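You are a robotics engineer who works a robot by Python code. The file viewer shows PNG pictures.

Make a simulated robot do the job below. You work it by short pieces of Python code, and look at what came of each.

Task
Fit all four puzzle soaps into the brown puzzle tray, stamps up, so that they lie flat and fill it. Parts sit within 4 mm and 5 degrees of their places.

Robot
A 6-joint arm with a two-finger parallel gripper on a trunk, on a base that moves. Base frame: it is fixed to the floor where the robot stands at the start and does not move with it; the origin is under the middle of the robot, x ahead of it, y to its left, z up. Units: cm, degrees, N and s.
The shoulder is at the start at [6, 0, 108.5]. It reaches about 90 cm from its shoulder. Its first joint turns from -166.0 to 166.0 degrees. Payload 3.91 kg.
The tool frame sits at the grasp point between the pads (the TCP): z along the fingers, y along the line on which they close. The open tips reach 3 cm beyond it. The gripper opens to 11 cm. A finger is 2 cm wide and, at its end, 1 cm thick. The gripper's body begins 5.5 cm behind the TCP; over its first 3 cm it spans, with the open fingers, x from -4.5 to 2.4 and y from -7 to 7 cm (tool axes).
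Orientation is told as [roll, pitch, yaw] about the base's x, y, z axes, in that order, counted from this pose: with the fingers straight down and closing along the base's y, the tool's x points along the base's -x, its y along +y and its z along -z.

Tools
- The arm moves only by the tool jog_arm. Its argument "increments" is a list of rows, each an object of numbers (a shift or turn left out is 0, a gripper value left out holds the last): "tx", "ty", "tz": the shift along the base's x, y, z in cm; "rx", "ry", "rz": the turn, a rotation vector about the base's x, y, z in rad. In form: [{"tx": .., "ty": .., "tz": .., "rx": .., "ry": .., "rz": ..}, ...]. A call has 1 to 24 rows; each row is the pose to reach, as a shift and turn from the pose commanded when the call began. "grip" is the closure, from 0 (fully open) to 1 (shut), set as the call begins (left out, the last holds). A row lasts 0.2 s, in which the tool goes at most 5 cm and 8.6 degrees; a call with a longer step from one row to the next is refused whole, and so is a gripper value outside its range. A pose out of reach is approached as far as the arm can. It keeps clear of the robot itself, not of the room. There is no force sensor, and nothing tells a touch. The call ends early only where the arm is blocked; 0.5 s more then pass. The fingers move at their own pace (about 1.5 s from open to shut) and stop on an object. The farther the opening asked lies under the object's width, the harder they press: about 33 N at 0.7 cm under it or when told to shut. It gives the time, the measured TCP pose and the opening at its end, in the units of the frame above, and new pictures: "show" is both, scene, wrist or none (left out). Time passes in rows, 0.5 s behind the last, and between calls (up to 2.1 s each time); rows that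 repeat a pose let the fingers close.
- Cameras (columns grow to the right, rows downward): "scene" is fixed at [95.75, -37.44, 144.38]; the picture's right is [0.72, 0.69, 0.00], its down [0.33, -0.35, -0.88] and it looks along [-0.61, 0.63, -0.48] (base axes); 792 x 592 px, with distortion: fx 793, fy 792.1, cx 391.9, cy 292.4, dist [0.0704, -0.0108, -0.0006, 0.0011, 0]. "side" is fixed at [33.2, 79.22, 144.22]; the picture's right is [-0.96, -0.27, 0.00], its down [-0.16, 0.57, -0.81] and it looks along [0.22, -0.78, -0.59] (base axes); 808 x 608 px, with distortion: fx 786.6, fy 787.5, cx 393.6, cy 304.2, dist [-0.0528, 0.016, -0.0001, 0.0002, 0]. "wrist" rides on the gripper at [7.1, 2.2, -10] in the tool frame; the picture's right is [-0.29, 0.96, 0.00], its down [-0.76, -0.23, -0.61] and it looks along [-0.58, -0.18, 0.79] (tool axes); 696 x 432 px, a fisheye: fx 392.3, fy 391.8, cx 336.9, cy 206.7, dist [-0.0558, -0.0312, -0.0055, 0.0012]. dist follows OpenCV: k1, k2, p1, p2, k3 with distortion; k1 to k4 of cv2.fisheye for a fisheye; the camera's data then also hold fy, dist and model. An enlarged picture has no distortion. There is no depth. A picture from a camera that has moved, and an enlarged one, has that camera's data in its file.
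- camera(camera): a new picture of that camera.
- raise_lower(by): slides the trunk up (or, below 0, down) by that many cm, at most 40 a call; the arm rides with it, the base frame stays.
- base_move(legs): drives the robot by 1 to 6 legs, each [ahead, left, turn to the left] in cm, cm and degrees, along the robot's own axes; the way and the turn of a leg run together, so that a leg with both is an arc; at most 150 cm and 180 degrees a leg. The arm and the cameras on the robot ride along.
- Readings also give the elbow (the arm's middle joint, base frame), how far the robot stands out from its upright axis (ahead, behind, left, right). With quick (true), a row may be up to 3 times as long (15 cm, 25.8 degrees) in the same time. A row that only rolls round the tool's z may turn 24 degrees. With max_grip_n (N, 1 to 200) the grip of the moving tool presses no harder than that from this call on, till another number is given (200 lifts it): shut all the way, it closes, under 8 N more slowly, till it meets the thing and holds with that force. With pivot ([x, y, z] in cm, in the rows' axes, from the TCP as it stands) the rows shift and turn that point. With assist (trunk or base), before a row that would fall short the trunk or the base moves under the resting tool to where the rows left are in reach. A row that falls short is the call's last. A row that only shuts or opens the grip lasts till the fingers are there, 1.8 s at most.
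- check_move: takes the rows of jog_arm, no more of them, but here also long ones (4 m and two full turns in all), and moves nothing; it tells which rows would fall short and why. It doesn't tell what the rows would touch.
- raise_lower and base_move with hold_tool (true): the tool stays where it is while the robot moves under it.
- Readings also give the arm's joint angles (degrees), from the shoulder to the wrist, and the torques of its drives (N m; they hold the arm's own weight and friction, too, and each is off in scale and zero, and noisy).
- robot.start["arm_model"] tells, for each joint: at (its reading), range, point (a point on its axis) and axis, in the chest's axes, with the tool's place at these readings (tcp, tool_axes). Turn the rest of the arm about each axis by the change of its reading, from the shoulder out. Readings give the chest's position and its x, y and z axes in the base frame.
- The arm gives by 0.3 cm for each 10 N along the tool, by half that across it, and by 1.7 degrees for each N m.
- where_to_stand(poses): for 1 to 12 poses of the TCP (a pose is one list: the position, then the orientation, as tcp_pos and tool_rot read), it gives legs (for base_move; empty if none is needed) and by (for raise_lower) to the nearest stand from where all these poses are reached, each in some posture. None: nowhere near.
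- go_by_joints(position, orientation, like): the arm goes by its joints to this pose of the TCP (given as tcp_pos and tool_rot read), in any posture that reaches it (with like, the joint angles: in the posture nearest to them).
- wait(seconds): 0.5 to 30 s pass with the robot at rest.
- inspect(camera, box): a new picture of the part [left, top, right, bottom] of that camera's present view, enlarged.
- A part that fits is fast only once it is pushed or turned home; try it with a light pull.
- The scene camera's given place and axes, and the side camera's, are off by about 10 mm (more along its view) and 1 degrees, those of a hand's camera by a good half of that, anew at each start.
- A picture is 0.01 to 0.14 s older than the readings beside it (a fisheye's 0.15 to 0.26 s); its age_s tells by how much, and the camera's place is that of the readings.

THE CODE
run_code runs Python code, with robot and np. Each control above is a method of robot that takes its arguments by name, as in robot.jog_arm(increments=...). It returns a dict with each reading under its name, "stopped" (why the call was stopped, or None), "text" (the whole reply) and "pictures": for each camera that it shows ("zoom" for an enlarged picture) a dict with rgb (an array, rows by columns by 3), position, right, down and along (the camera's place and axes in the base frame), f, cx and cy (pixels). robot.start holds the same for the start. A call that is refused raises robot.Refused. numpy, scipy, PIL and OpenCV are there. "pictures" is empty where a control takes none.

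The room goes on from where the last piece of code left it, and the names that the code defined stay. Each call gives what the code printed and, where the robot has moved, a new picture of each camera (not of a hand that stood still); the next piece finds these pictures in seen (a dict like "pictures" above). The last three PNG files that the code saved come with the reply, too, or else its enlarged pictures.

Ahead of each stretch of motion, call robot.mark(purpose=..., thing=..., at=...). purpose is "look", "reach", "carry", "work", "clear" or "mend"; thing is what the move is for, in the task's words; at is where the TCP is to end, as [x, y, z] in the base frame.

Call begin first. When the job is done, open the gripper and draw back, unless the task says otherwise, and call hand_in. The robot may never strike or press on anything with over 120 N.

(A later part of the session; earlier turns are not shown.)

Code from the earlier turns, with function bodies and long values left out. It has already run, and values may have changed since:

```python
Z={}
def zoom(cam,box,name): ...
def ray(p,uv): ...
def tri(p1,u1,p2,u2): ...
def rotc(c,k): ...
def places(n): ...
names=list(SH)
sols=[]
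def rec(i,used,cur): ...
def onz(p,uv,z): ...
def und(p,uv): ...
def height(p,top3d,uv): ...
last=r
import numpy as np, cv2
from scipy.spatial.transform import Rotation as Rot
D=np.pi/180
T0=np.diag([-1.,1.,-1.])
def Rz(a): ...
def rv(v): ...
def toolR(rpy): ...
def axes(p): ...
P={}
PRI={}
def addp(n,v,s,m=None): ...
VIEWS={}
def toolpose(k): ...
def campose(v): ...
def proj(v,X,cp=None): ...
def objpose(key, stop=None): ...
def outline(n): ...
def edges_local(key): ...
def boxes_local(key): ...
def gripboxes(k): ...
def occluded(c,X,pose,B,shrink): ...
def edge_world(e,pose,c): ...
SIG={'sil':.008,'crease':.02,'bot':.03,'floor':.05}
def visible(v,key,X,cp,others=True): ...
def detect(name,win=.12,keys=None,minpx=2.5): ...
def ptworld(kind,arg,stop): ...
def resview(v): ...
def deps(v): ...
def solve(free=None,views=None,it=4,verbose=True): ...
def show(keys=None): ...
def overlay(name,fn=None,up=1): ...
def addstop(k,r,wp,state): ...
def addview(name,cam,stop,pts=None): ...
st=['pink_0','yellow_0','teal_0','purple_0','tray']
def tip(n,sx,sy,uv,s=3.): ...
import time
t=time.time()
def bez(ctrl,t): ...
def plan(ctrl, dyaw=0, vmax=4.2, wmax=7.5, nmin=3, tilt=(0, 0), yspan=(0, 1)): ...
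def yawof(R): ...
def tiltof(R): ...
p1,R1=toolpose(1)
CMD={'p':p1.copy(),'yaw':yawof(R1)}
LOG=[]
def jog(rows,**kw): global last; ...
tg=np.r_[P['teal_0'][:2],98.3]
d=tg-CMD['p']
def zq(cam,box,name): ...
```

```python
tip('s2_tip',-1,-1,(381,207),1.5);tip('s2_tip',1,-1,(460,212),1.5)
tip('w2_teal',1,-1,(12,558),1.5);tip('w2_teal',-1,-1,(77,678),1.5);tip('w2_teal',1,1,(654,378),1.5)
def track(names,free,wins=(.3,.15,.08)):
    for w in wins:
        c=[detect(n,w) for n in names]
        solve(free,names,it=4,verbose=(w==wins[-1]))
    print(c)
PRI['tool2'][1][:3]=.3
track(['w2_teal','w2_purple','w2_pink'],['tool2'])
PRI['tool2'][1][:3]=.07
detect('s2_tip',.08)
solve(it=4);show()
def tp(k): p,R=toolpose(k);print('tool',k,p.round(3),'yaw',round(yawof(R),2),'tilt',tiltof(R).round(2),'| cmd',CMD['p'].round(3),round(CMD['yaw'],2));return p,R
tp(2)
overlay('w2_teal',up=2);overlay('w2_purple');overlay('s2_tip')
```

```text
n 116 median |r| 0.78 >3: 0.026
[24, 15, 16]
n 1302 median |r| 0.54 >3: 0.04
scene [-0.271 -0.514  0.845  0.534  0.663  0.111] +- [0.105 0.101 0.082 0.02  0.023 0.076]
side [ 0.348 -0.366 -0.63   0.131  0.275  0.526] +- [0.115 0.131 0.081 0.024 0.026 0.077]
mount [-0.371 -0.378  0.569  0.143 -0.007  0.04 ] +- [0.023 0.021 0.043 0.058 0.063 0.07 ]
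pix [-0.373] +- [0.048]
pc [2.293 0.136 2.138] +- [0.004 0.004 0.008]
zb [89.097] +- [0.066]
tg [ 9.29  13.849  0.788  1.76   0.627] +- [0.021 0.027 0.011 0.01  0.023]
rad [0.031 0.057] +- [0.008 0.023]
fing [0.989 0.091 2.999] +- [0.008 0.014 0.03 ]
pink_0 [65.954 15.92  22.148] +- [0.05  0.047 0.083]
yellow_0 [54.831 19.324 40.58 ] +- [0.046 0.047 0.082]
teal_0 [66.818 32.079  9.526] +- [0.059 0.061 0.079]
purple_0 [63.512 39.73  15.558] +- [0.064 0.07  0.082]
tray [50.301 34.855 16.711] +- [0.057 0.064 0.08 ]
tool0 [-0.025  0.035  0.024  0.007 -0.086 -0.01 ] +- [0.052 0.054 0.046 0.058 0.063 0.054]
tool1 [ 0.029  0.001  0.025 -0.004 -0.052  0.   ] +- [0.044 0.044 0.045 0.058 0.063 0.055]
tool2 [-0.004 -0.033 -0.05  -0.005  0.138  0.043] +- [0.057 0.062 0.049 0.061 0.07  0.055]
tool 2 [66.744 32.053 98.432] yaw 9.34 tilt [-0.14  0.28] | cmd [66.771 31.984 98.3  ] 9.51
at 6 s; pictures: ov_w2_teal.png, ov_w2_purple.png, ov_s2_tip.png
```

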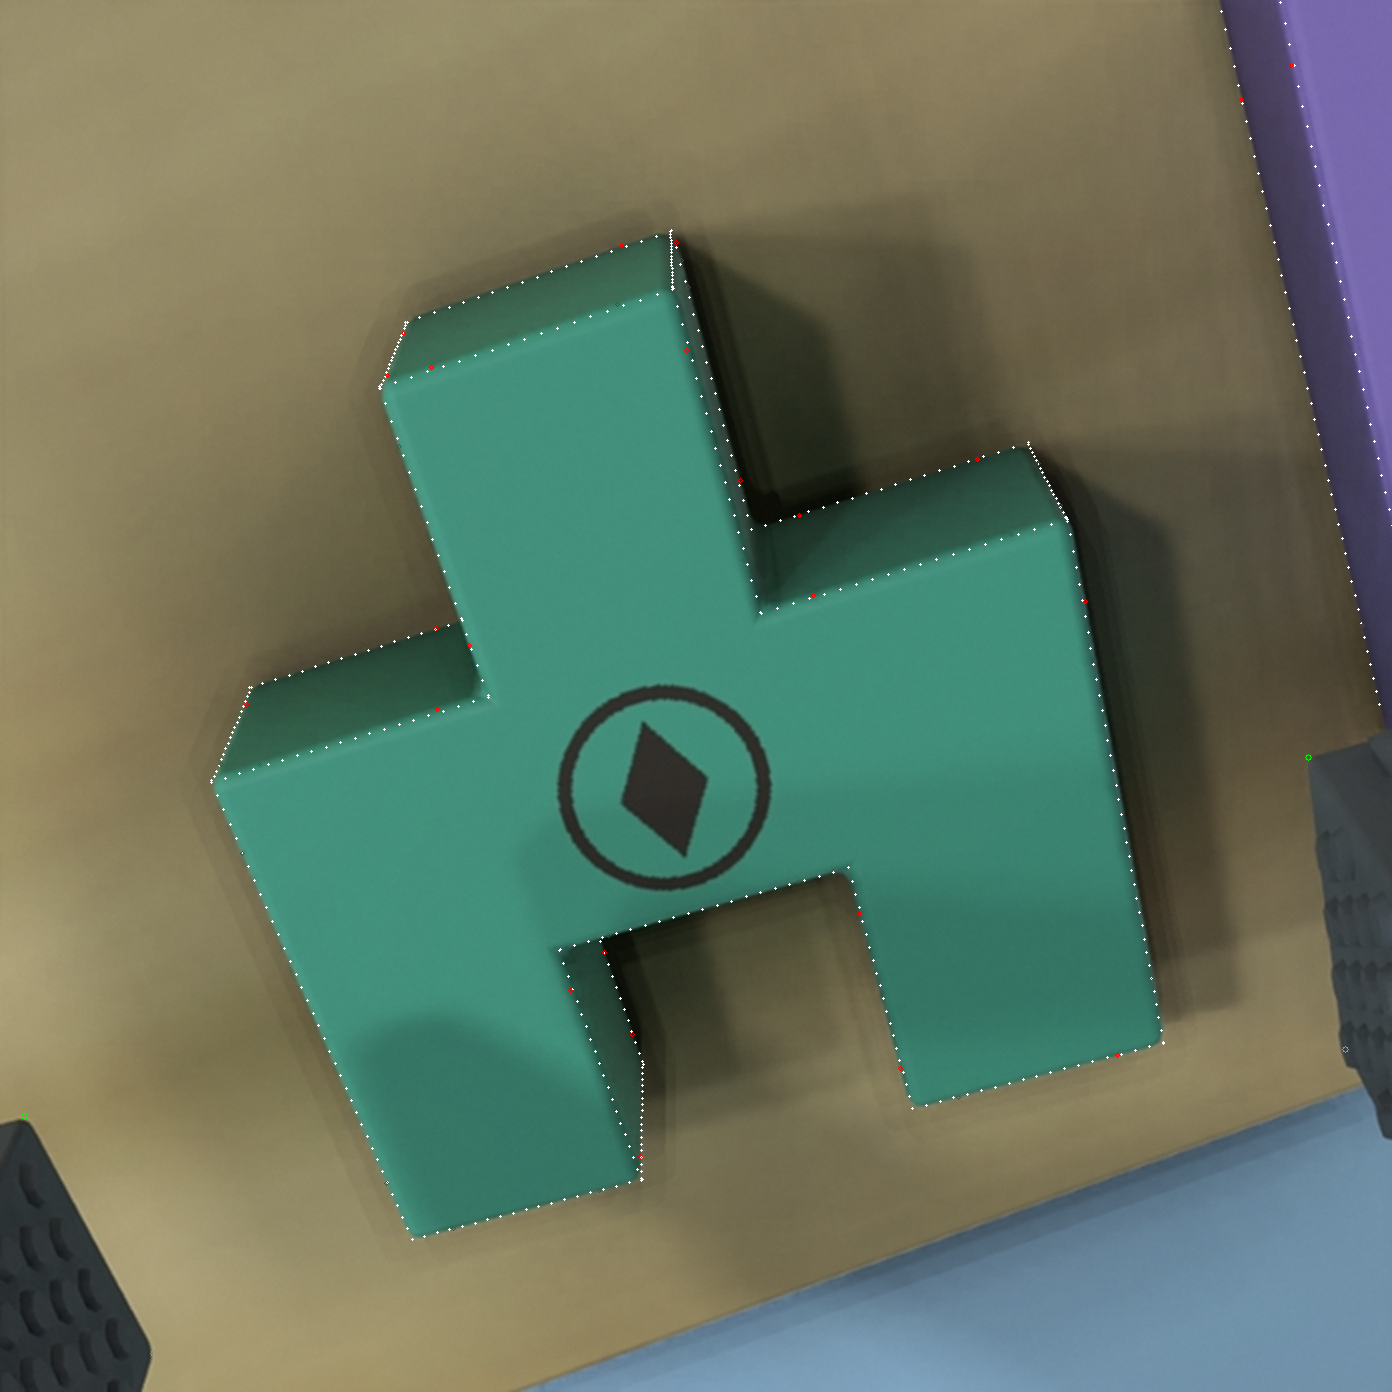

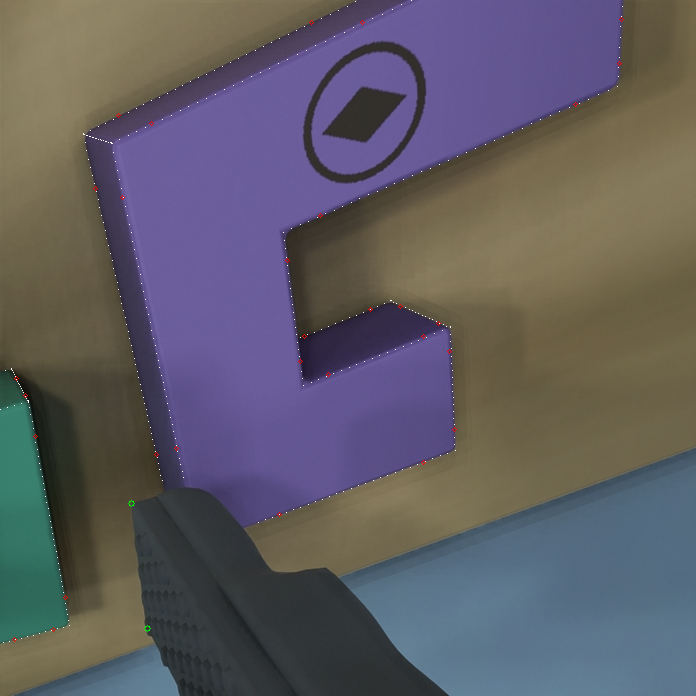

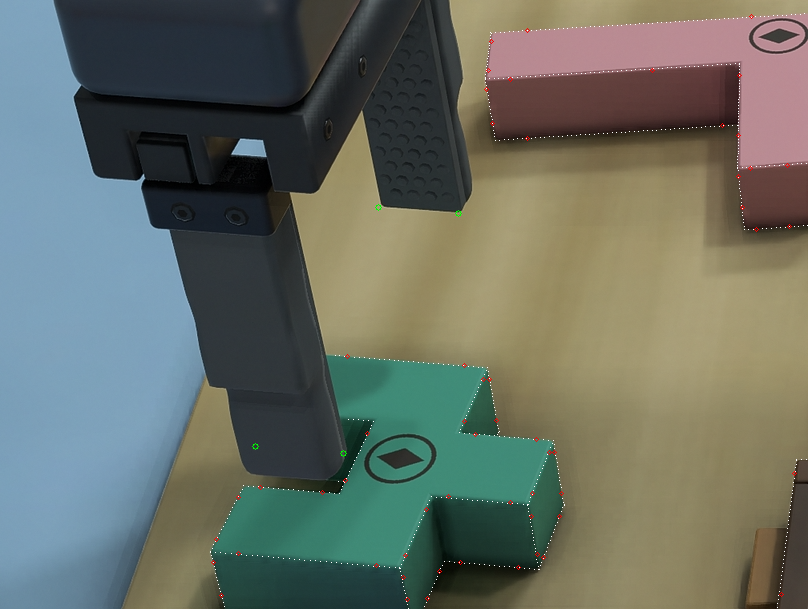

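```python
p,R=toolpose(2);top=P['zb'][0]+P['pc'][2]
tg=np.r_[P['teal_0'][:2],top+3-1.3];d=tg-p
robot.mark(purpose='reach',thing='teal puzzle soap',at=tg.round(2).tolist())
jog(plan([d*[1,1,.3],d],P['teal_0'][2]-yawof(R),vmax=2.2,tilt=(0.1,-0.2)))
jog([dict(tx=0)],grip=1,max_grip_n=20)
zq('wrist',[230,20,480,260],'w3_teal');zq('side',[120,345,260,500],'s3');zq('scene',[585,355,715,480],'c3')
addstop(3,last,Z['w3_teal'],['pink_0','yellow_0','teal_held','purple_0','tray'])
p,R=toolpose(3);q,Q=objpose('teal_0');Rh=R@T0
addp('teal_held',np.r_[Rh.T@(q-p),0,0,P['teal_0'][2]-yawof(R)],np.array([.3,.1,.3,.5,1,.5]))
addview('w3_teal','wrist',3);addview('s3','side',3);addview('c3','scene',3)
track(['w3_teal','s3','c3'],['tool3','teal_held']);show(['teal_held','tool3']);tp(3)
print(objpose('teal_held',3)[0],yawof(objpose('teal_held',3)[1]@T0))
overlay('w3_teal');overlay('s3');overlay('c3')
```

```text
rows 4 cmd [66.84 32.01 92.8 ] 9.69 | read [66.76, 32.09, 92.95] [0.1, 0.0, 9.8] w 8.0 stopped None tq [0.52, -22.27, 0.62, -6.06, -0.07, 0.02, -0.13] trunk [-52.5, 6.5]
rows 1 cmd [66.84 32.01 92.8 ] 9.69 | read [66.86, 32.11, 93.05] [0.0, 0.1, 9.8] w 6.75 stopped None tq [0.67, -20.41, 0.47, -5.67, 0.02, 0.05, -0.13] trunk [-52.5, 6.5]
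n 154 median |r| 0.58 >3: 0.019
[21, 30, 26]
teal_held [ 0.097  0.01  -1.716  0.058 -0.303 -0.035] +- [0.006 0.003 0.009 0.097 0.108 0.053]
tool3 [-0.029 -0.058 -0.028  0.001  0.074  0.022] +- [0.007 0.007 0.01  0.085 0.088 0.065]
tool 3 [66.765 31.984 92.952] yaw 9.87 tilt [-0.    0.15] | cmd [66.844 32.009 92.803] 9.69
[66.85442654 32.0105073  91.2358638 ] 9.830524797600098
at 8 s; pictures: scene, wrist, side, ov_w3_teal.png, ov_s3.png, ov_c3.png
```

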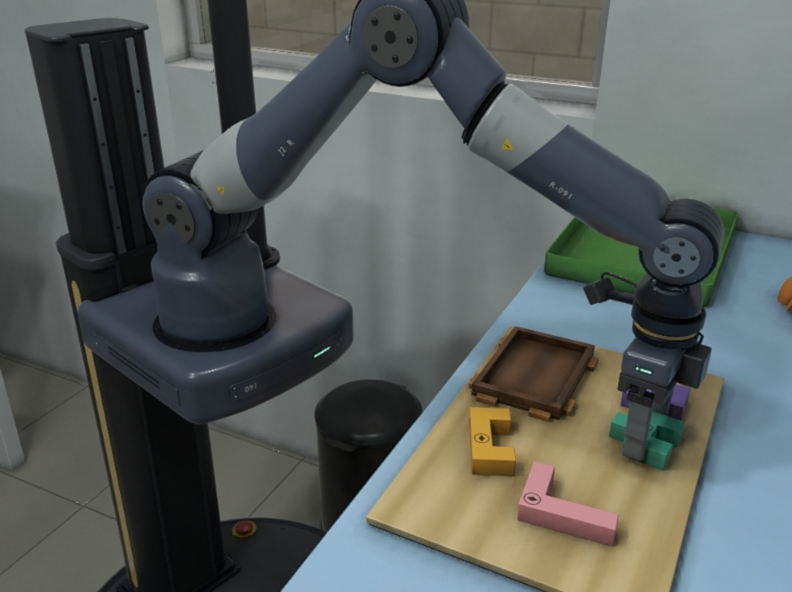

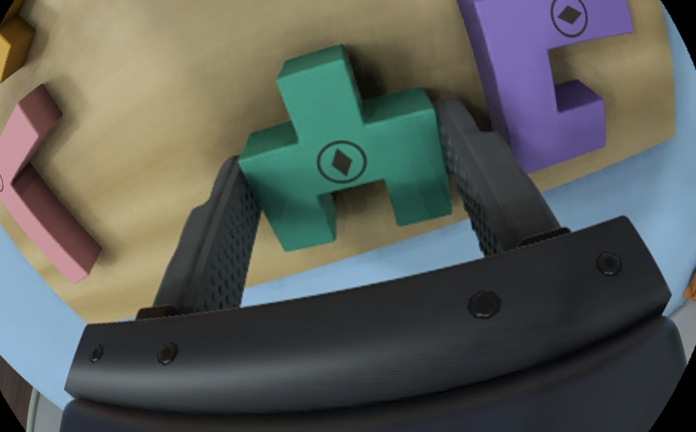

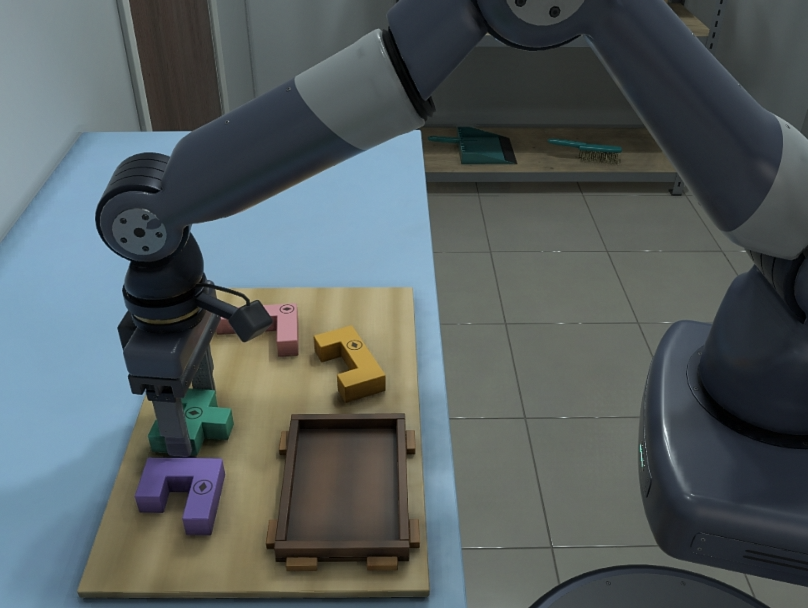

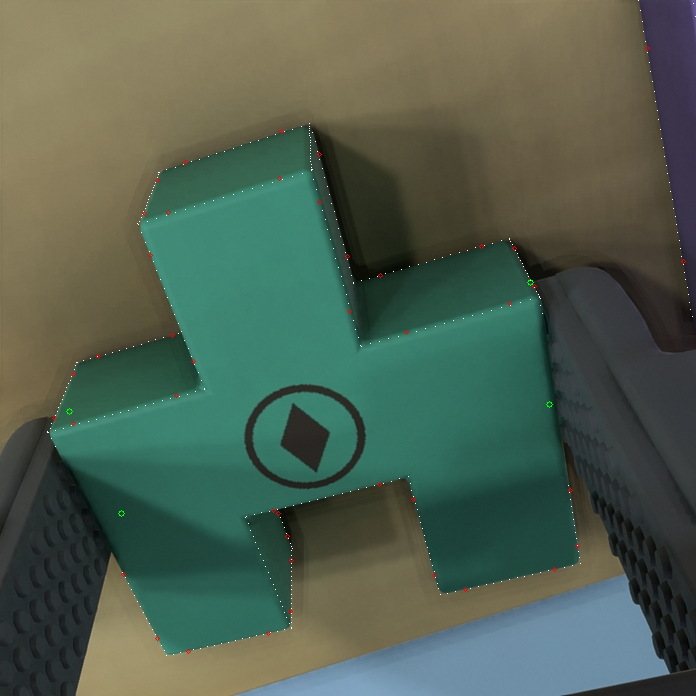

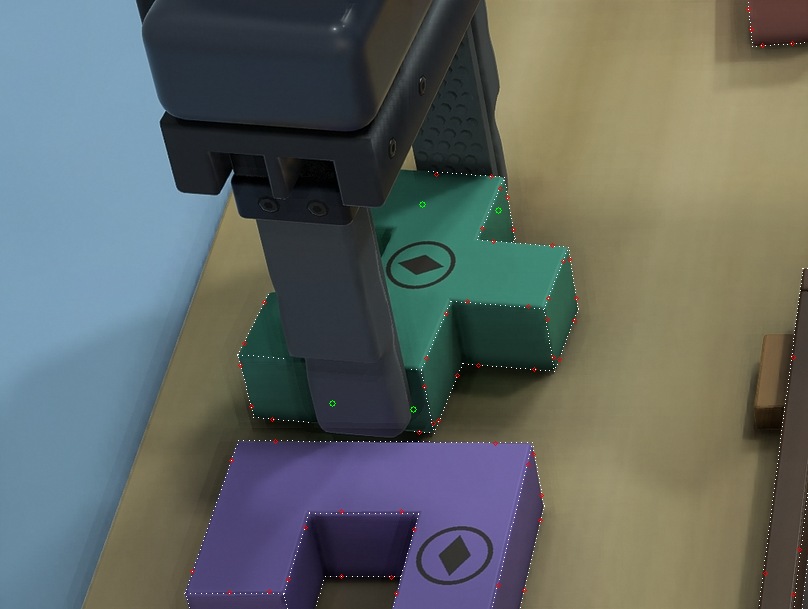

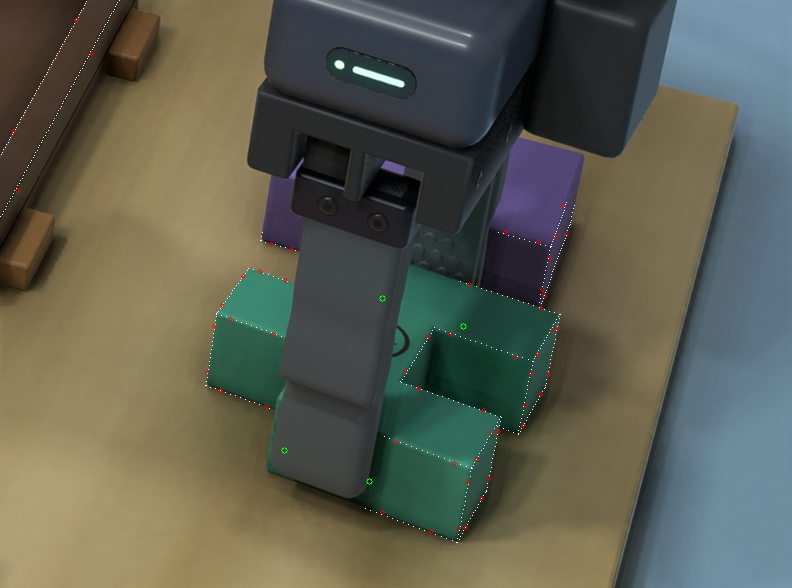

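```python
SOL={n:p for n,p in zip(names,sols[0])}
def target_local(n):
    c=np.mean(list(SOL[n][3]),0)+.5-[2,3];return c*P['pc'][0],[0,90,180,-90][SOL[n][0]]
def target(n,off=(0,0),dy=0):
    c,a=target_local(n);p,R=objpose('tray')
    return p+R@np.r_[c+off,P['tg'][4]+P['pc'][2]],P['tray'][2]+a+dy
def wrap(a): return (a+180)%360-180
def needed(n,key,k,above,off=(0,0),dy=0):
    # TCP shift, yaw and tilt that put the held soap level, 'above' cm over its seat
    q,Q=objpose(key,k);p,R=toolpose(k);tq,ta=target(n,off,dy)
    dR=Rz(ta)@Q.T;dyaw=wrap(ta-yawof(Q@T0));tl=Rot.from_matrix(dR@Rz(-dyaw)).as_rotvec(degrees=True)[:2]
    return tq+[0,0,above]+dR@(p-q)-p,dyaw,tl
def intray(key,k=None):
    q,Q=objpose(key,k);p,R=objpose('tray');n=key.split('_')[0];c,a=target_local(n);l=R.T@(q-p);z=R.T@Q[:,2]
    print(key,'off mm',((l[:2]-c)*10).round(2),'height mm',round((l[2]-P['tg'][4]-P['pc'][2])*10,2),'yaw',round(wrap(yawof(Q@T0)-P['tray'][2]-a),2),'tilt',np.degrees([-z[1],z[0]]).round(2))
d,dyaw,tl=needed('teal','teal_held',3,1.6);print(d,dyaw,tl)
robot.mark(purpose='carry',thing='teal puzzle soap',at=(toolpose(3)[0]+d-[0,0,1.6]).round(2).tolist())
rows=plan([[0,0,6.5],d+[0,0,4.5],d],dyaw,vmax=3.2,yspan=(.15,.9))
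print(np.array([[r['tx'],r['ty'],r['tz']] for r in rows]).round(1).tolist())
jog(rows)
zq('wrist',[90,0,620,330],'w4_all');zq('wrist',[230,10,480,260],'w4_teal');zq('side',[260,390,440,580],'s4');zq('scene',[460,305,610,430],'c4')
addstop(4,last,Z['w4_teal'],['pink_0','yellow_0','teal_held4','purple_0','tray'])
addp('teal_held4',P['teal_held'],np.array([.1,.05,.1,.5,1,.5]))
V4=['w4_all','w4_teal','s4','c4']
for n,c in zip(V4,['wrist','wrist','side','scene']): addview(n,c,4)
track(V4,['tool4','teal_held4']);show(['teal_held4','tool4']);tp(4);intray('teal_held4',4)
overlay('w4_all',up=2);overlay('s4');overlay('c4')
```

```text
[-17.60785552   3.71564782   2.22572096] 6.88051616206684 [-0.12426102  0.12188844]
[[-0.0, 0.0, 0.5], [-0.6, 0.1, 1.9], [-2.5, 0.5, 3.6], [-5.3, 1.1, 4.7], [-8.3, 1.7, 5.2], [-11.3, 2.4, 5.3], [-14.3, 3.0, 4.9], [-16.6, 3.5, 3.9], [-17.5, 3.7, 2.7], [-17.6, 3.7, 2.2]]
rows 10 cmd [49.24 35.72 95.03] 16.57 | read [49.19, 35.72, 95.22] [-0.2, -0.3, 16.3] w 6.75 stopped None tq [0.88, -15.4, 0.25, -5.43, -0.04, 0.19, -0.14] trunk [-52.5, 6.5]
n 262 median |r| 0.69 >3: 0.061
[47, 27, 22, 35]
teal_held4 [ 0.094  0.007 -1.699  0.214 -0.504  0.03 ] +- [0.004 0.003 0.007 0.085 0.095 0.043]
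tool4 [-0.    -0.082 -0.143 -0.029  0.329 -0.195] +- [0.006 0.006 0.007 0.035 0.059 0.024]
tool 4 [49.172 35.676 95.052] yaw 16.16 tilt [-0.1   0.03] | cmd [49.236 35.725 95.029] 16.57
teal_held4 off mm [ 0.12 -0.33] height mm 14.91 yaw -0.53 tilt [ 0.12 -0.45]
at 11 s; pictures: scene, wrist, side, ov_w4_all.png, ov_s4.png, ov_c4.png
```

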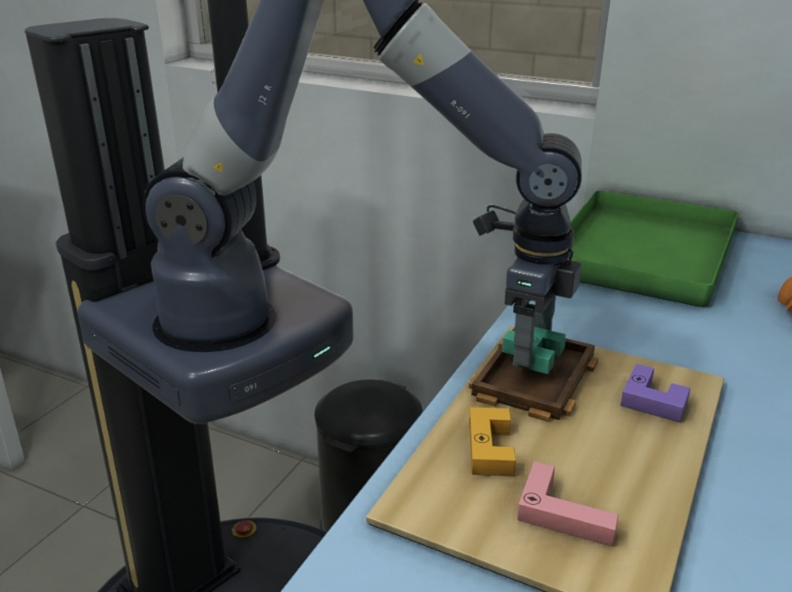

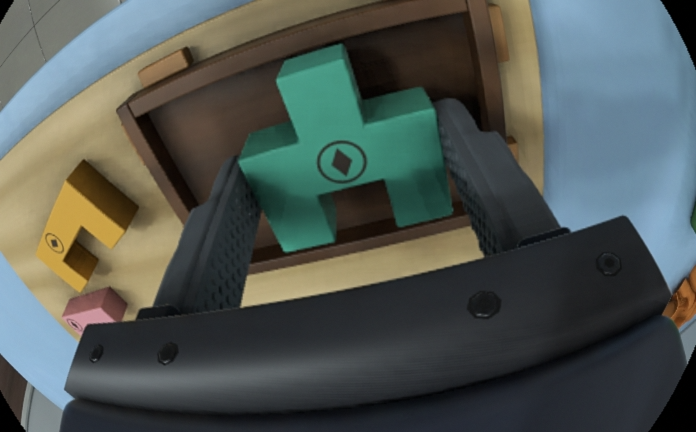

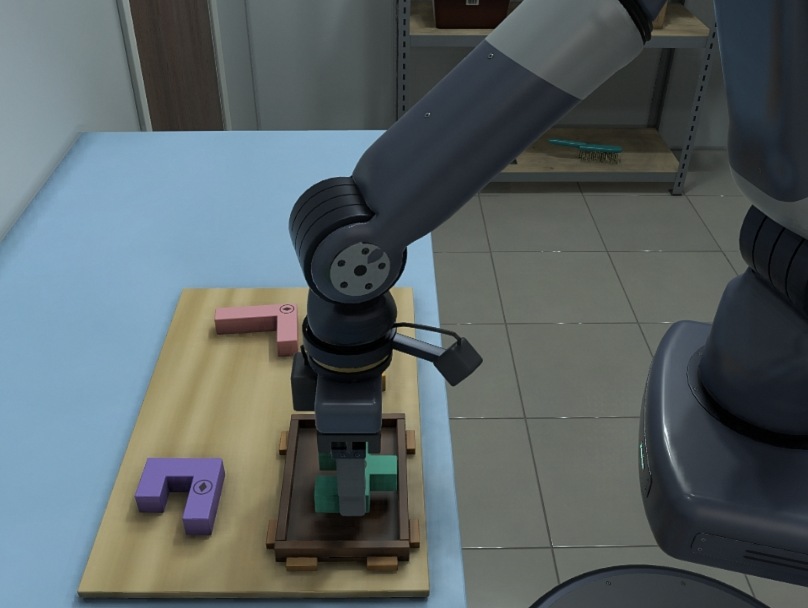

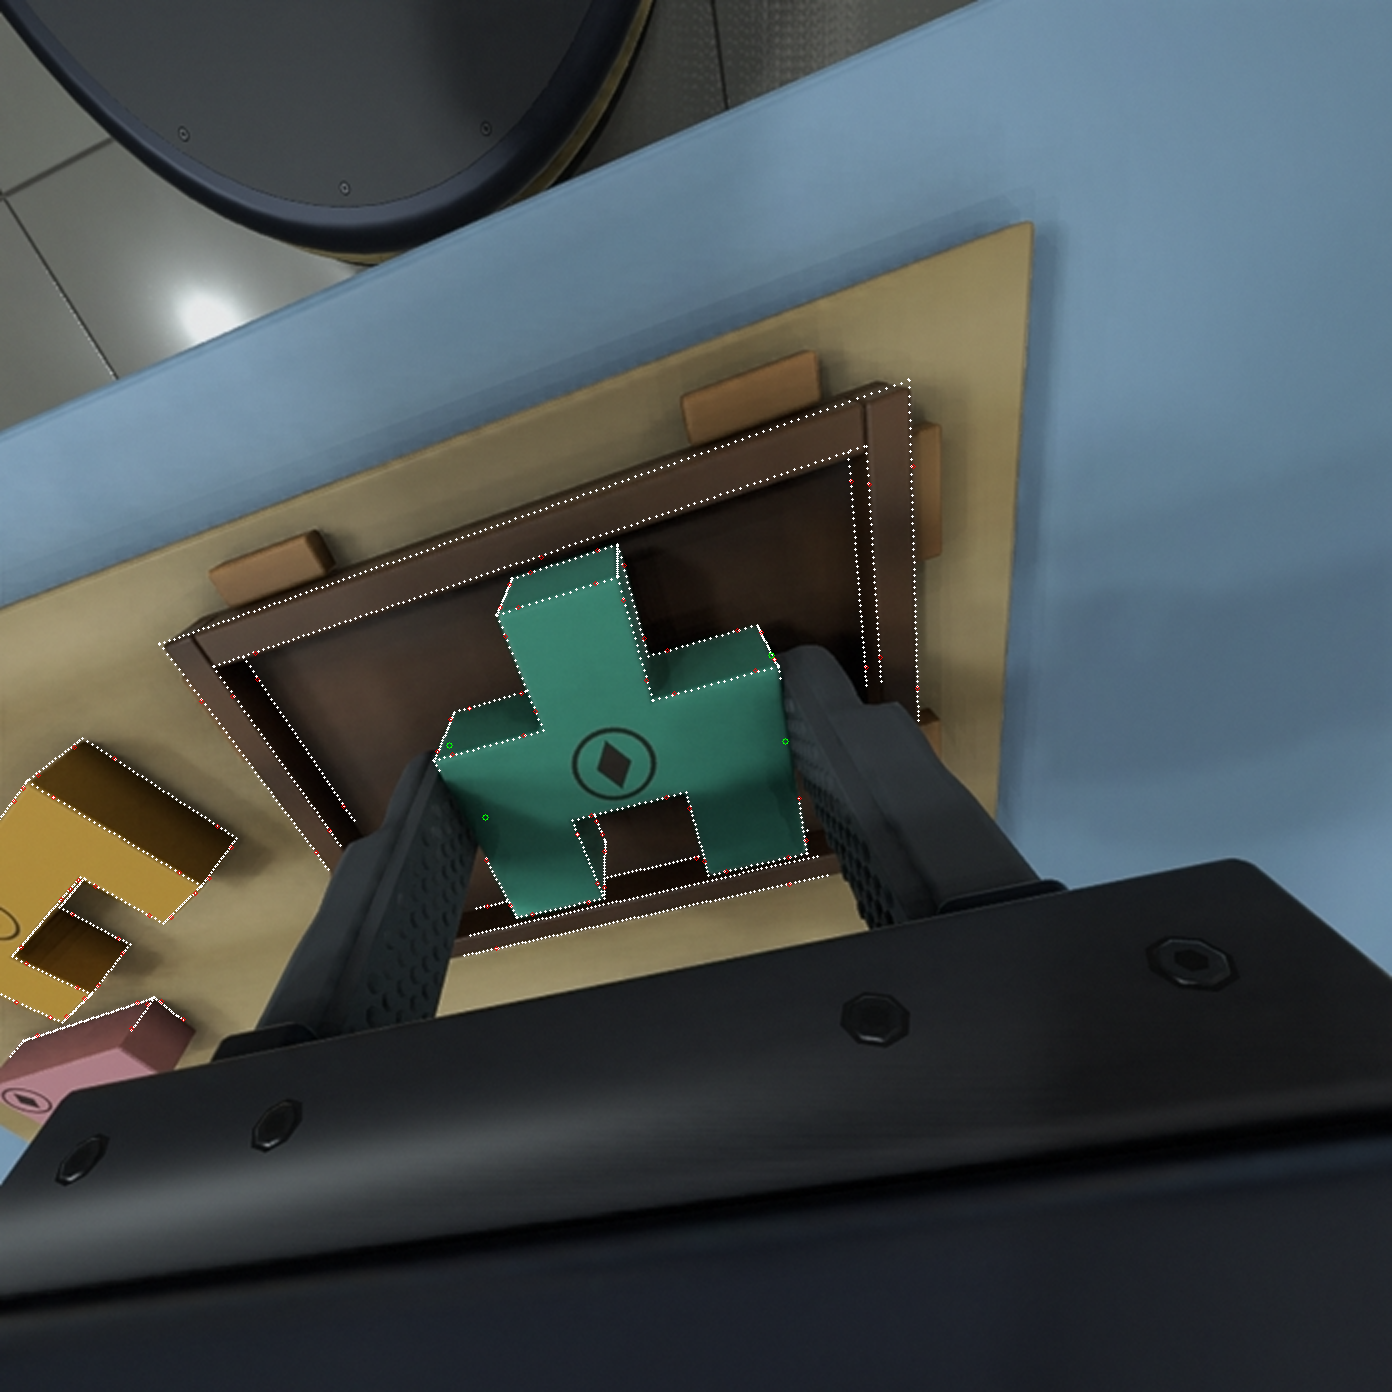

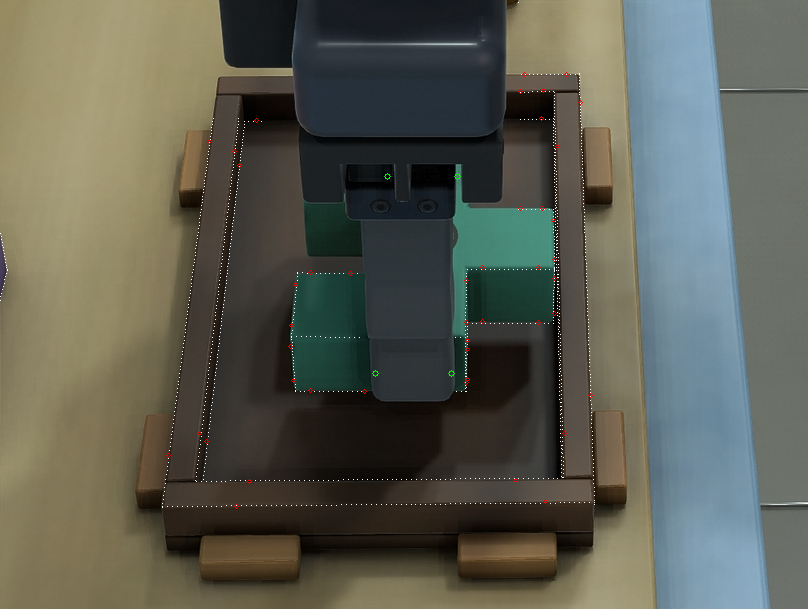

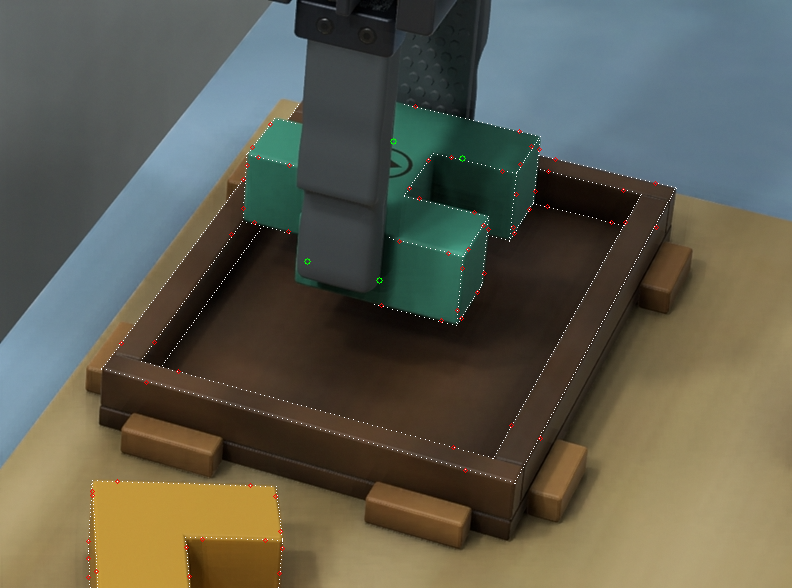

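```python
zq('wrist',[370,0,540,130],'w4_R');zq('wrist',[100,50,260,220],'w4_L');zq('wrist',[235,190,480,290],'w4_F')
for n in ['w4_R','w4_L','w4_F']: addview(n,'wrist',4);print(n,Z[n]['f'],Z[n]['cx'],Z[n]['cy'])
print(Z['w4_all']['f'],Z['w4_all']['cx'],Z['w4_all']['cy'])
overlay('w4_R',up=2);overlay('w4_L',up=2);overlay('w4_F',up=2)
```

```text
w4_R 1160.9 -99.7 868.8
w4_L 1182.8 931.6 632.4
w4_F 1046.2 284.5 251.6
328.6 302.4 419.3
at 11 s; pictures: ov_w4_R.png, ov_w4_L.png, ov_w4_F.png
```

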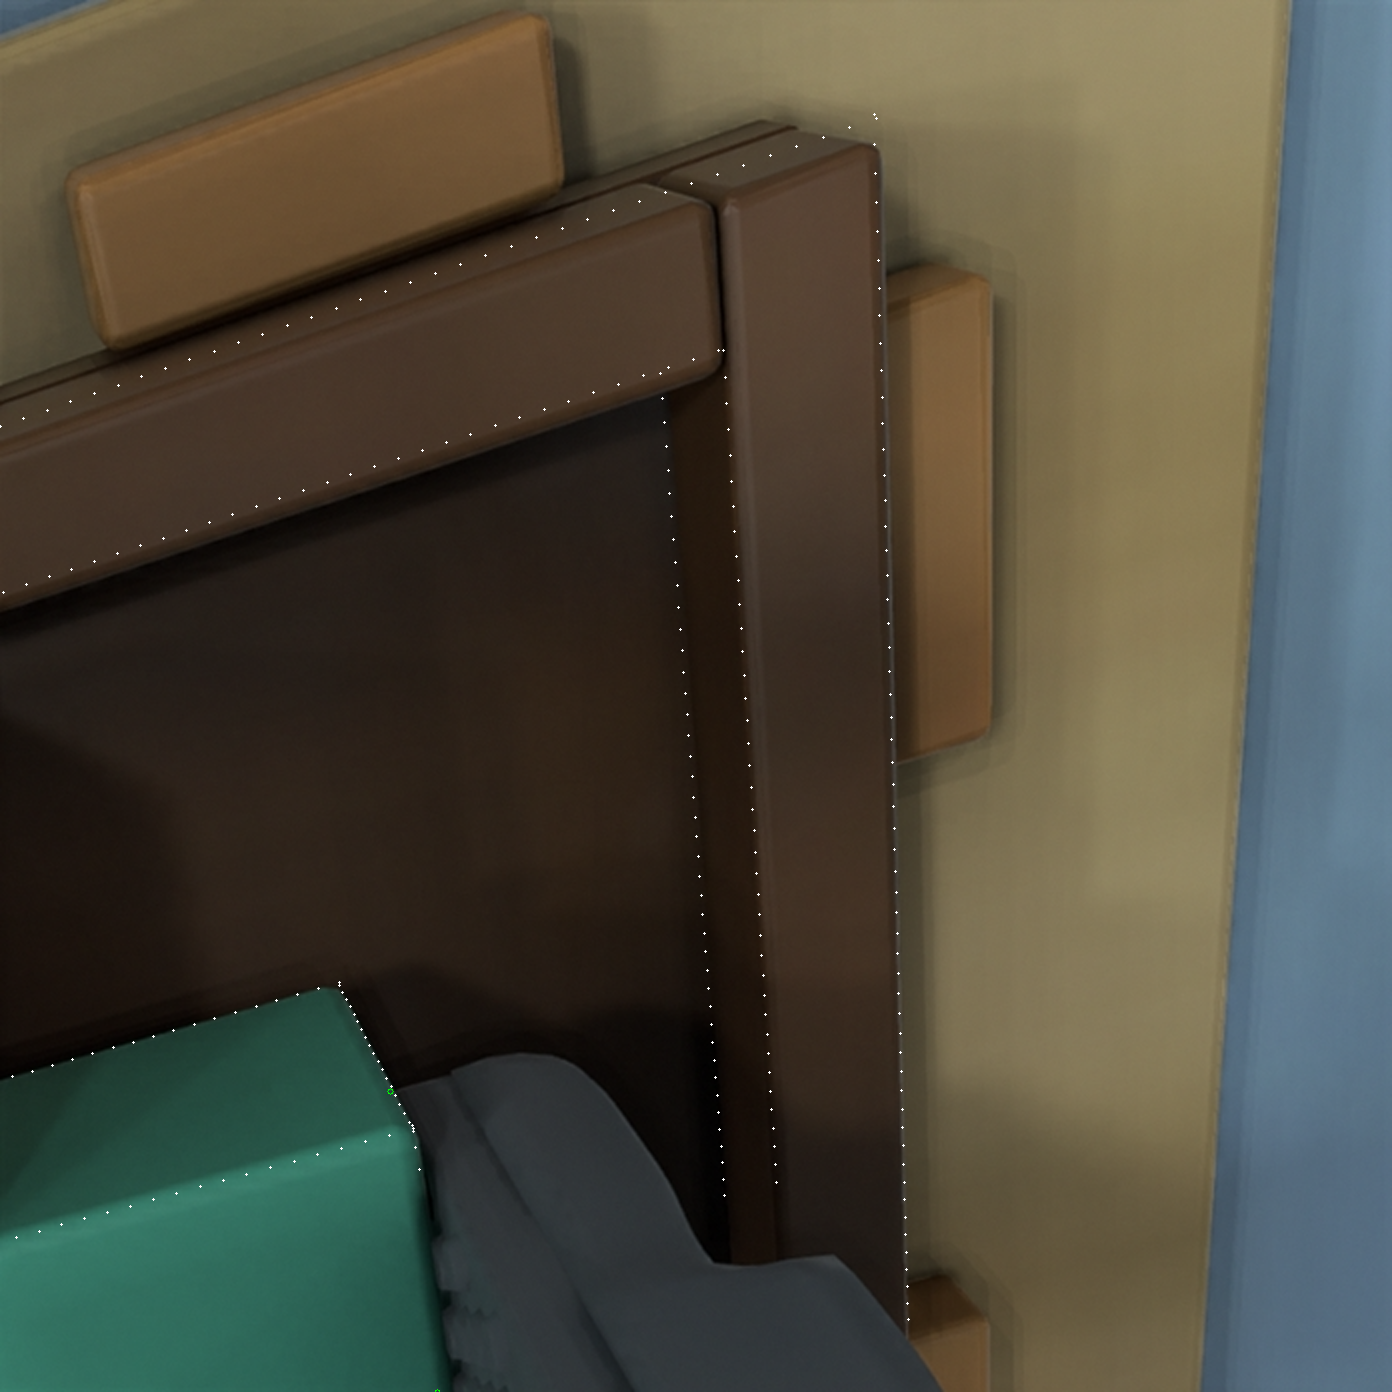

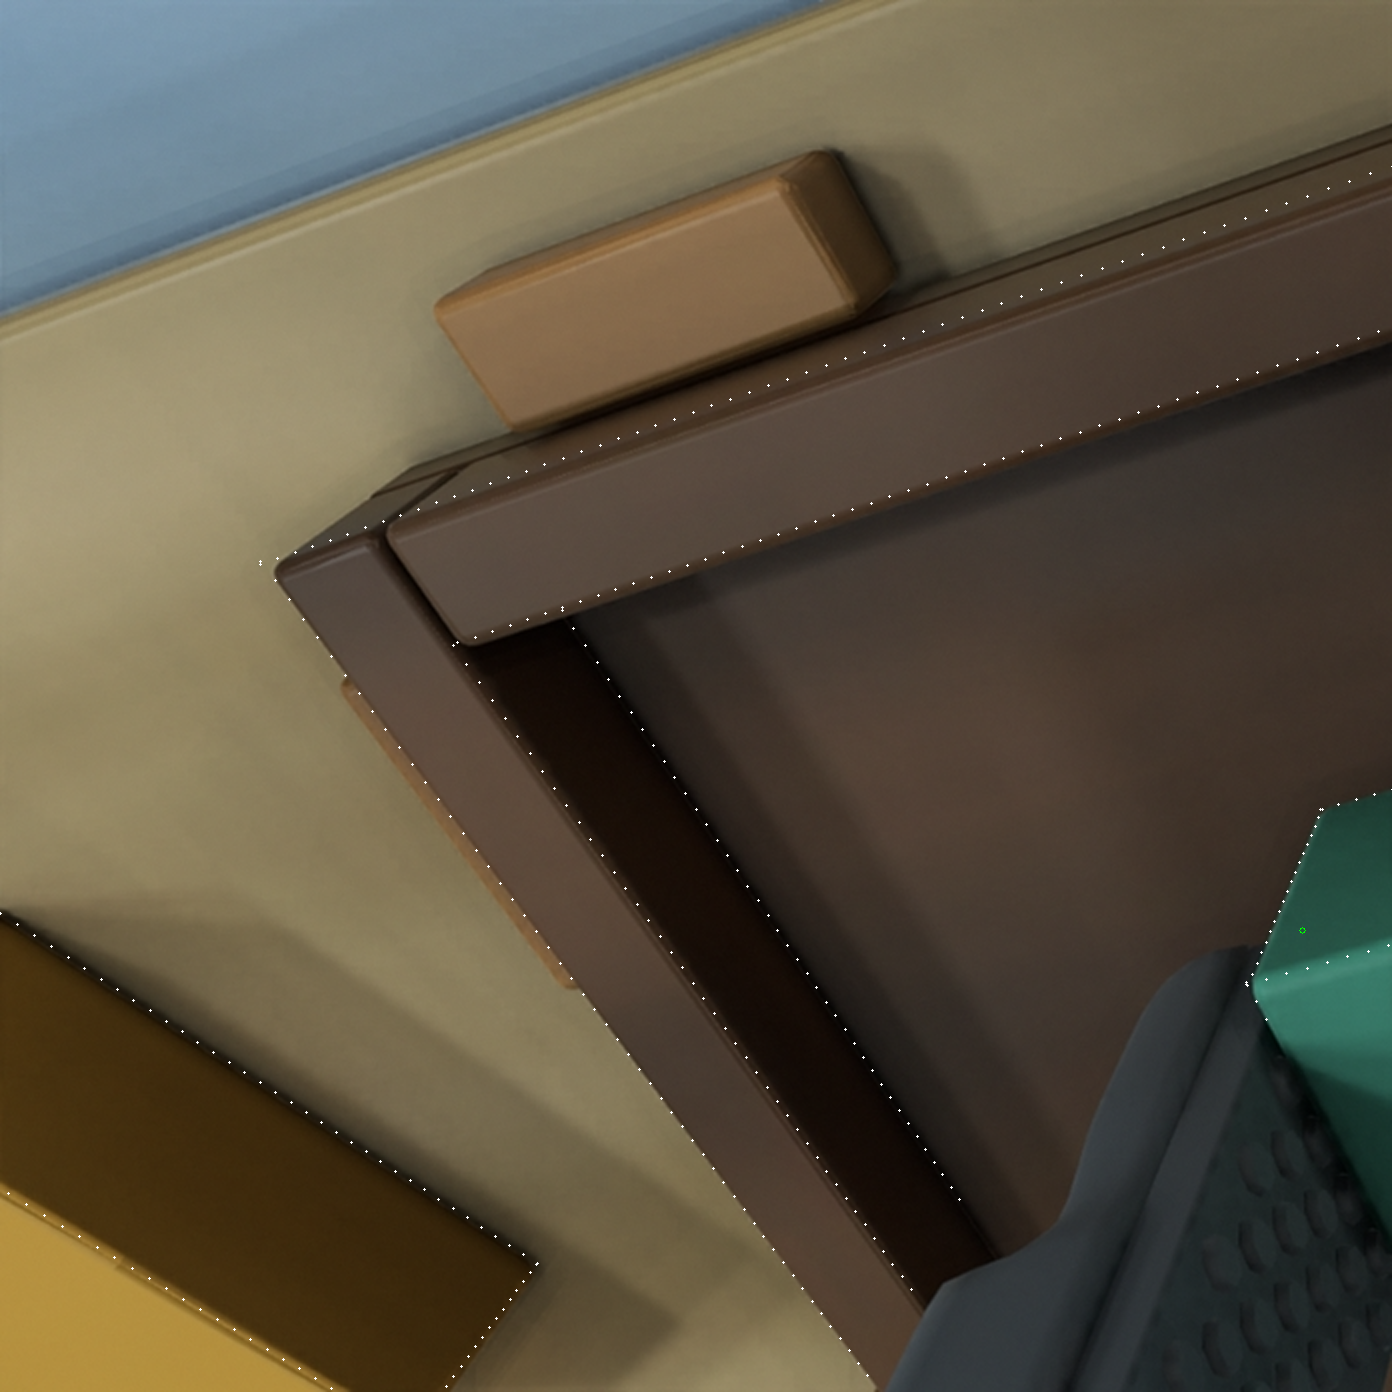

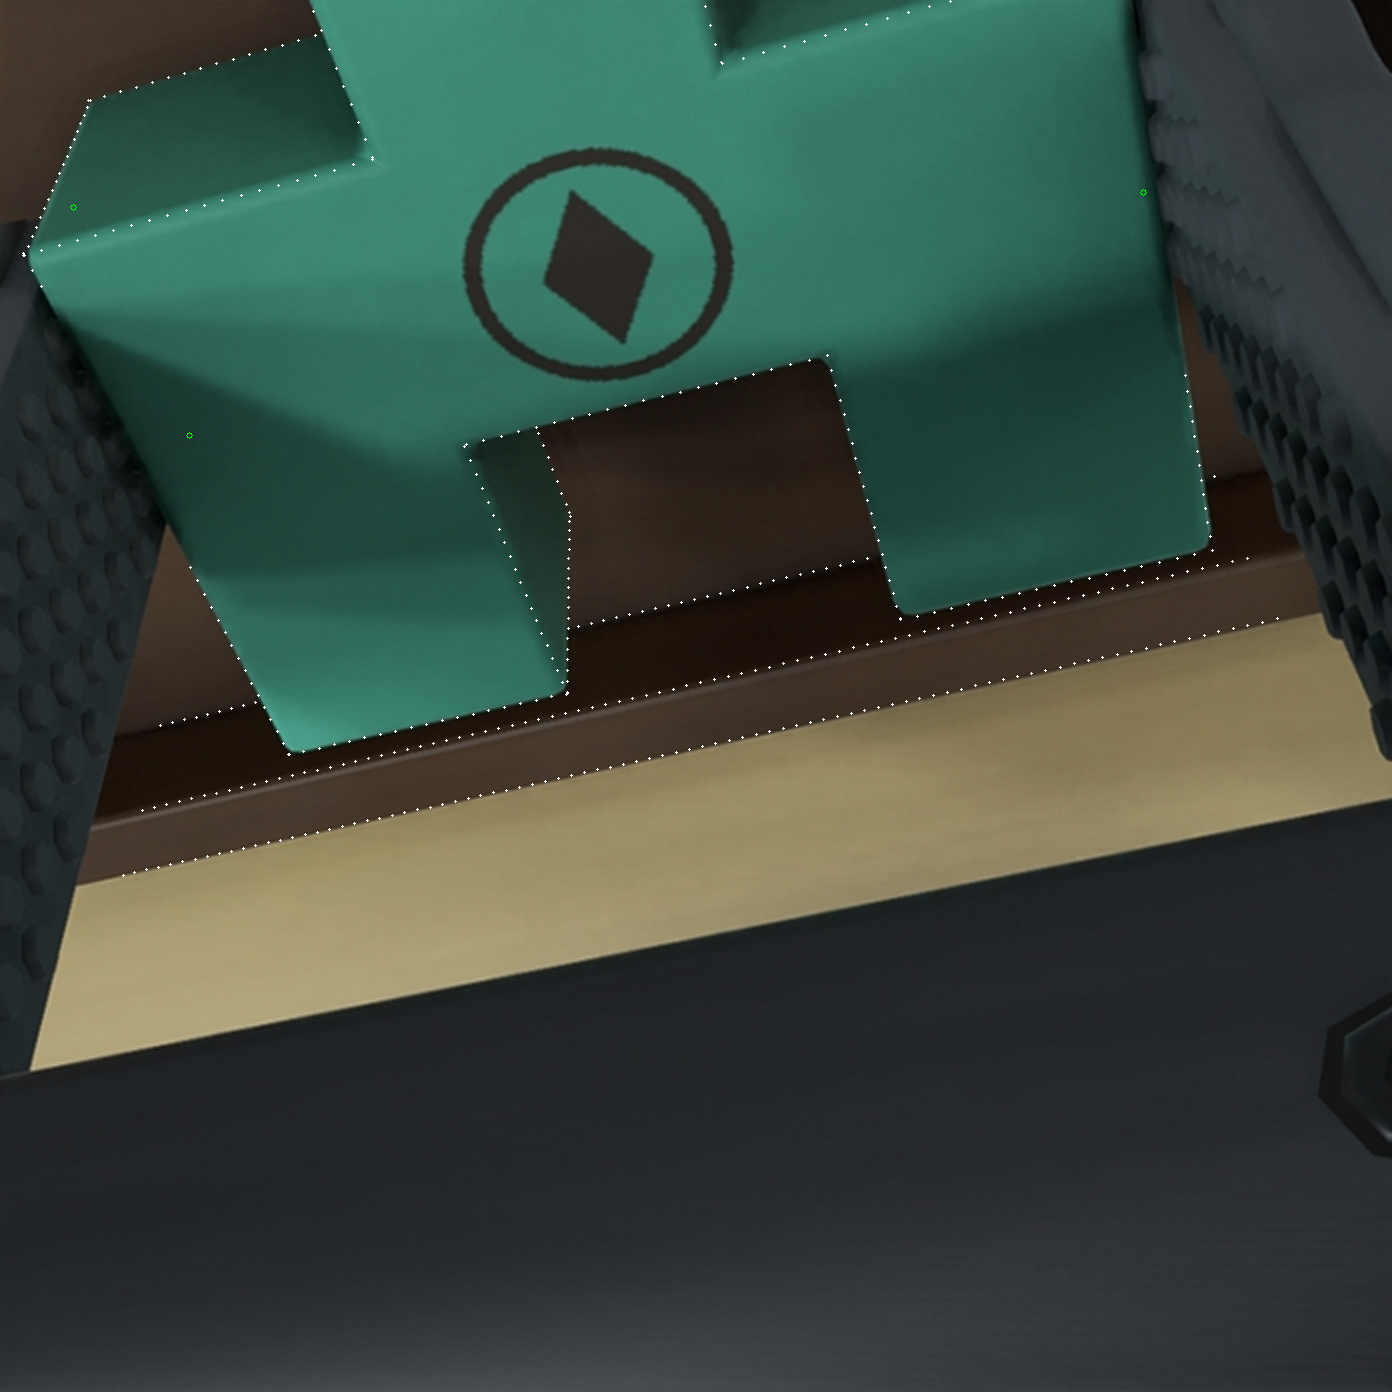

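```python
def edge_world(e,pose,c):
    A,B,n1,n2,kind,r=e;p,R=pose;cl=(c-p)@R
    v=cl-A;v1,v2=v@n1,v@n2
    if kind=='floor': return (p+R@A,p+R@B,'floor' if v2>0 else None)
    if v1<=0 and v2<=0: return (p+R@A,p+R@B,None)
    if v1>0 and v2>0:
        th=(P['rad'][2] if kind=='top' else P['rad'][3] if kind=='bot' else .45)*100*D
        off=r*(n1*np.cos(th)+n2*np.sin(th)-n1-n2);ty='crease'
    else:
        m=abs(v2)*n1+abs(v1)*n2;m/=np.hypot(v1,v2);off=r*(m-n1-n2);ty='sil'
    if kind=='bot': ty='bot'
    return p+R@(A+off),p+R@(B+off),ty
addp('rad',[.07,.07,.6,.6],np.array([.012,.012,.25,.25]))
SIG.update(floor=.03)
V4+=['w4_R','w4_L','w4_F']
for n in V4: detect(n,.16)
solve(it=4)
for n in VIEWS: detect(n,.08)
solve(it=4);show();tp(4);intray('teal_held4',4)
def report(n):
    v=VIEWS[n];r=resview(v)
    print(n,'; '.join('%s %d %s %.2f %.2f'%(o[0][:4],o[1],o[4][:3],r[2*i]*o[3]/o[5]*10,r[2*i+1]*o[3]/o[5]*10) for i,o in enumerate(v['obs']) if o[0]=='tray'))
for n in V4+['s_tray','c_tray','w1_board']: report(n)
overlay('w4_R');overlay('w4_L');overlay('s_tray')
```

```text
n 1780 median |r| 0.45 >3: 0.053
n 1754 median |r| 0.46 >3: 0.038
scene [-0.275 -0.521  0.796  0.584  0.68   0.096] +- [0.089 0.088 0.073 0.018 0.02  0.063]
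side [ 0.312 -0.29  -0.698  0.074  0.218  0.52 ] +- [0.084 0.087 0.071 0.02  0.024 0.063]
mount [-0.412 -0.385  0.561  0.108  0.148  0.067] +- [0.02  0.017 0.038 0.048 0.054 0.062]
pix [-0.388] +- [0.041]
pc [2.295 0.119 2.189] +- [0.003 0.003 0.007]
zb [89.102] +- [0.05]
tg [ 9.294 13.881  0.777  1.802  0.647] +- [0.013 0.019 0.005 0.008 0.012]
rad [0.091 0.071 0.621 0.6  ] +- [0.006 0.012 0.014 0.25 ]
fing [0.986 0.088 3.002] +- [0.008 0.013 0.029]
pink_0 [65.962 15.945 22.162] +- [0.037 0.034 0.071]
yellow_0 [54.835 19.361 40.499] +- [0.034 0.033 0.069]
teal_0 [66.822 32.114  9.509] +- [0.041 0.039 0.066]
purple_0 [63.515 39.774 15.566] +- [0.044 0.043 0.07 ]
tray [50.309 34.909 16.659] +- [0.039 0.039 0.065]
tool0 [ 0.012  0.038  0.046  0.025 -0.167  0.034] +- [0.049 0.051 0.041 0.05  0.055 0.045]
tool1 [ 0.04   0.008  0.046  0.015 -0.157  0.024] +- [0.041 0.041 0.04  0.051 0.056 0.046]
tool2 [-0.01   0.001 -0.008  0.013  0.015  0.061] +- [0.038 0.039 0.034 0.052 0.064 0.045]
tool3 [-0.035 -0.019  0.01   0.001  0.018  0.021] +- [0.038 0.039 0.036 0.086 0.088 0.069]
teal_held [ 0.105  0.007 -1.699  0.059 -0.147 -0.054] +- [0.015 0.009 0.037 0.099 0.108 0.078]
tool4 [-0.007 -0.025 -0.095 -0.096  0.284 -0.189] +- [0.039 0.04  0.035 0.055 0.063 0.048]
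teal_held4 [ 0.104  0.005 -1.686  0.147 -0.292 -0.007] +- [0.015 0.009 0.037 0.084 0.094 0.072]
tool 4 [49.166 35.733 95.1  ] yaw 16.16 tilt [-0.17 -0.02] | cmd [49.236 35.725 95.029] 16.57
teal_held4 off mm [ 0.09 -0.32] height mm 14.76 yaw -0.5 tilt [-0.03 -0.26]
w4_all tray 0 sil 0.42 -0.19; tray 1 sil -0.01 0.10; tray 2 sil -0.21 0.34; tray 4 cre 0.42 0.14; tray 5 flo 0.14 0.13; tray 7 flo 0.20 0.31; tray 8 cre 0.11 0.08; tray 9 flo 0.10 0.12; tray 10 sil -0.40 -0.20
w4_teal tray 1 sil 0.03 0.10; tray 3 cre -0.58 -0.44; tray 6 cre 0.35 0.31; tray 7 flo -0.03 0.11; tray 8 cre 0.08 0.20; tray 9 flo 0.08 0.16; tray 10 sil -0.30 -0.10
s4 tray 0 sil -0.09 -0.08; tray 1 sil 0.06 -0.05; tray 2 cre 0.05 -0.52; tray 3 sil 0.07 0.17; tray 4 cre 0.48 0.17; tray 5 flo 0.12 -0.02; tray 6 cre 0.29 0.38; tray 7 flo 0.05 0.09; tray 8 sil 0.14 0.57; tray 10 cre 0.71 0.59
c4 tray 0 cre 0.40 0.27; tray 1 cre 0.40 0.27; tray 2 sil -0.11 -0.12; tray 3 sil -0.04 -0.04; tray 4 sil -0.01 0.02; tray 6 sil -0.06 -0.09; tray 8 cre -0.10 0.14; tray 9 flo -0.03 0.11; tray 10 cre 0.42 0.09
w4_R tray 2 sil -0.25 0.03; tray 8 cre 0.07 0.23; tray 9 flo 0.06 0.11; tray 10 sil -0.27 -0.23
w4_L tray 0 sil 0.04 -0.06; tray 4 cre 0.39 0.15; tray 5 flo -0.42 -0.41; tray 10 sil -0.08 0.06
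w4_F tray 1 sil 0.02 0.12; tray 6 cre 0.39 0.33; tray 7 flo -0.02 0.04
s_tray tray 0 sil -0.09 -0.09; tray 1 sil 0.11 -0.57; tray 2 cre -0.05 -0.43; tray 3 sil 0.09 0.15; tray 4 cre 0.31 0.04; tray 5 flo 0.10 -0.03; tray 6 cre 0.31 0.36; tray 7 flo 0.06 0.09; tray 8 sil 0.42 0.64; tray 10 cre 0.68 0.56
c_tray tray 0 cre 0.33 0.27; tray 1 cre 0.36 0.23; tray 2 sil -0.10 -0.11; tray 3 sil 0.04 -0.03; tray 4 sil -0.01 -0.05; tray 6 sil -0.12 -0.09; tray 8 cre -0.21 -0.39; tray 9 flo -0.13 -0.15; tray 10 cre 0.40 0.16
w1_board tray 0 cre 0.17 0.09; tray 1 sil 0.09 -0.01; tray 2 sil -0.07 -0.00; tray 4 sil -0.04 -0.03; tray 6 cre 0.17 0.02; tray 7 flo 0.20 -0.03; tray 8 cre -0.00 -0.21; tray 9 flo -0.01 0.08; tray 10 sil -0.14 0.02
at 11 s; pictures: ov_w4_R.png, ov_w4_L.png, ov_s_tray.png
```

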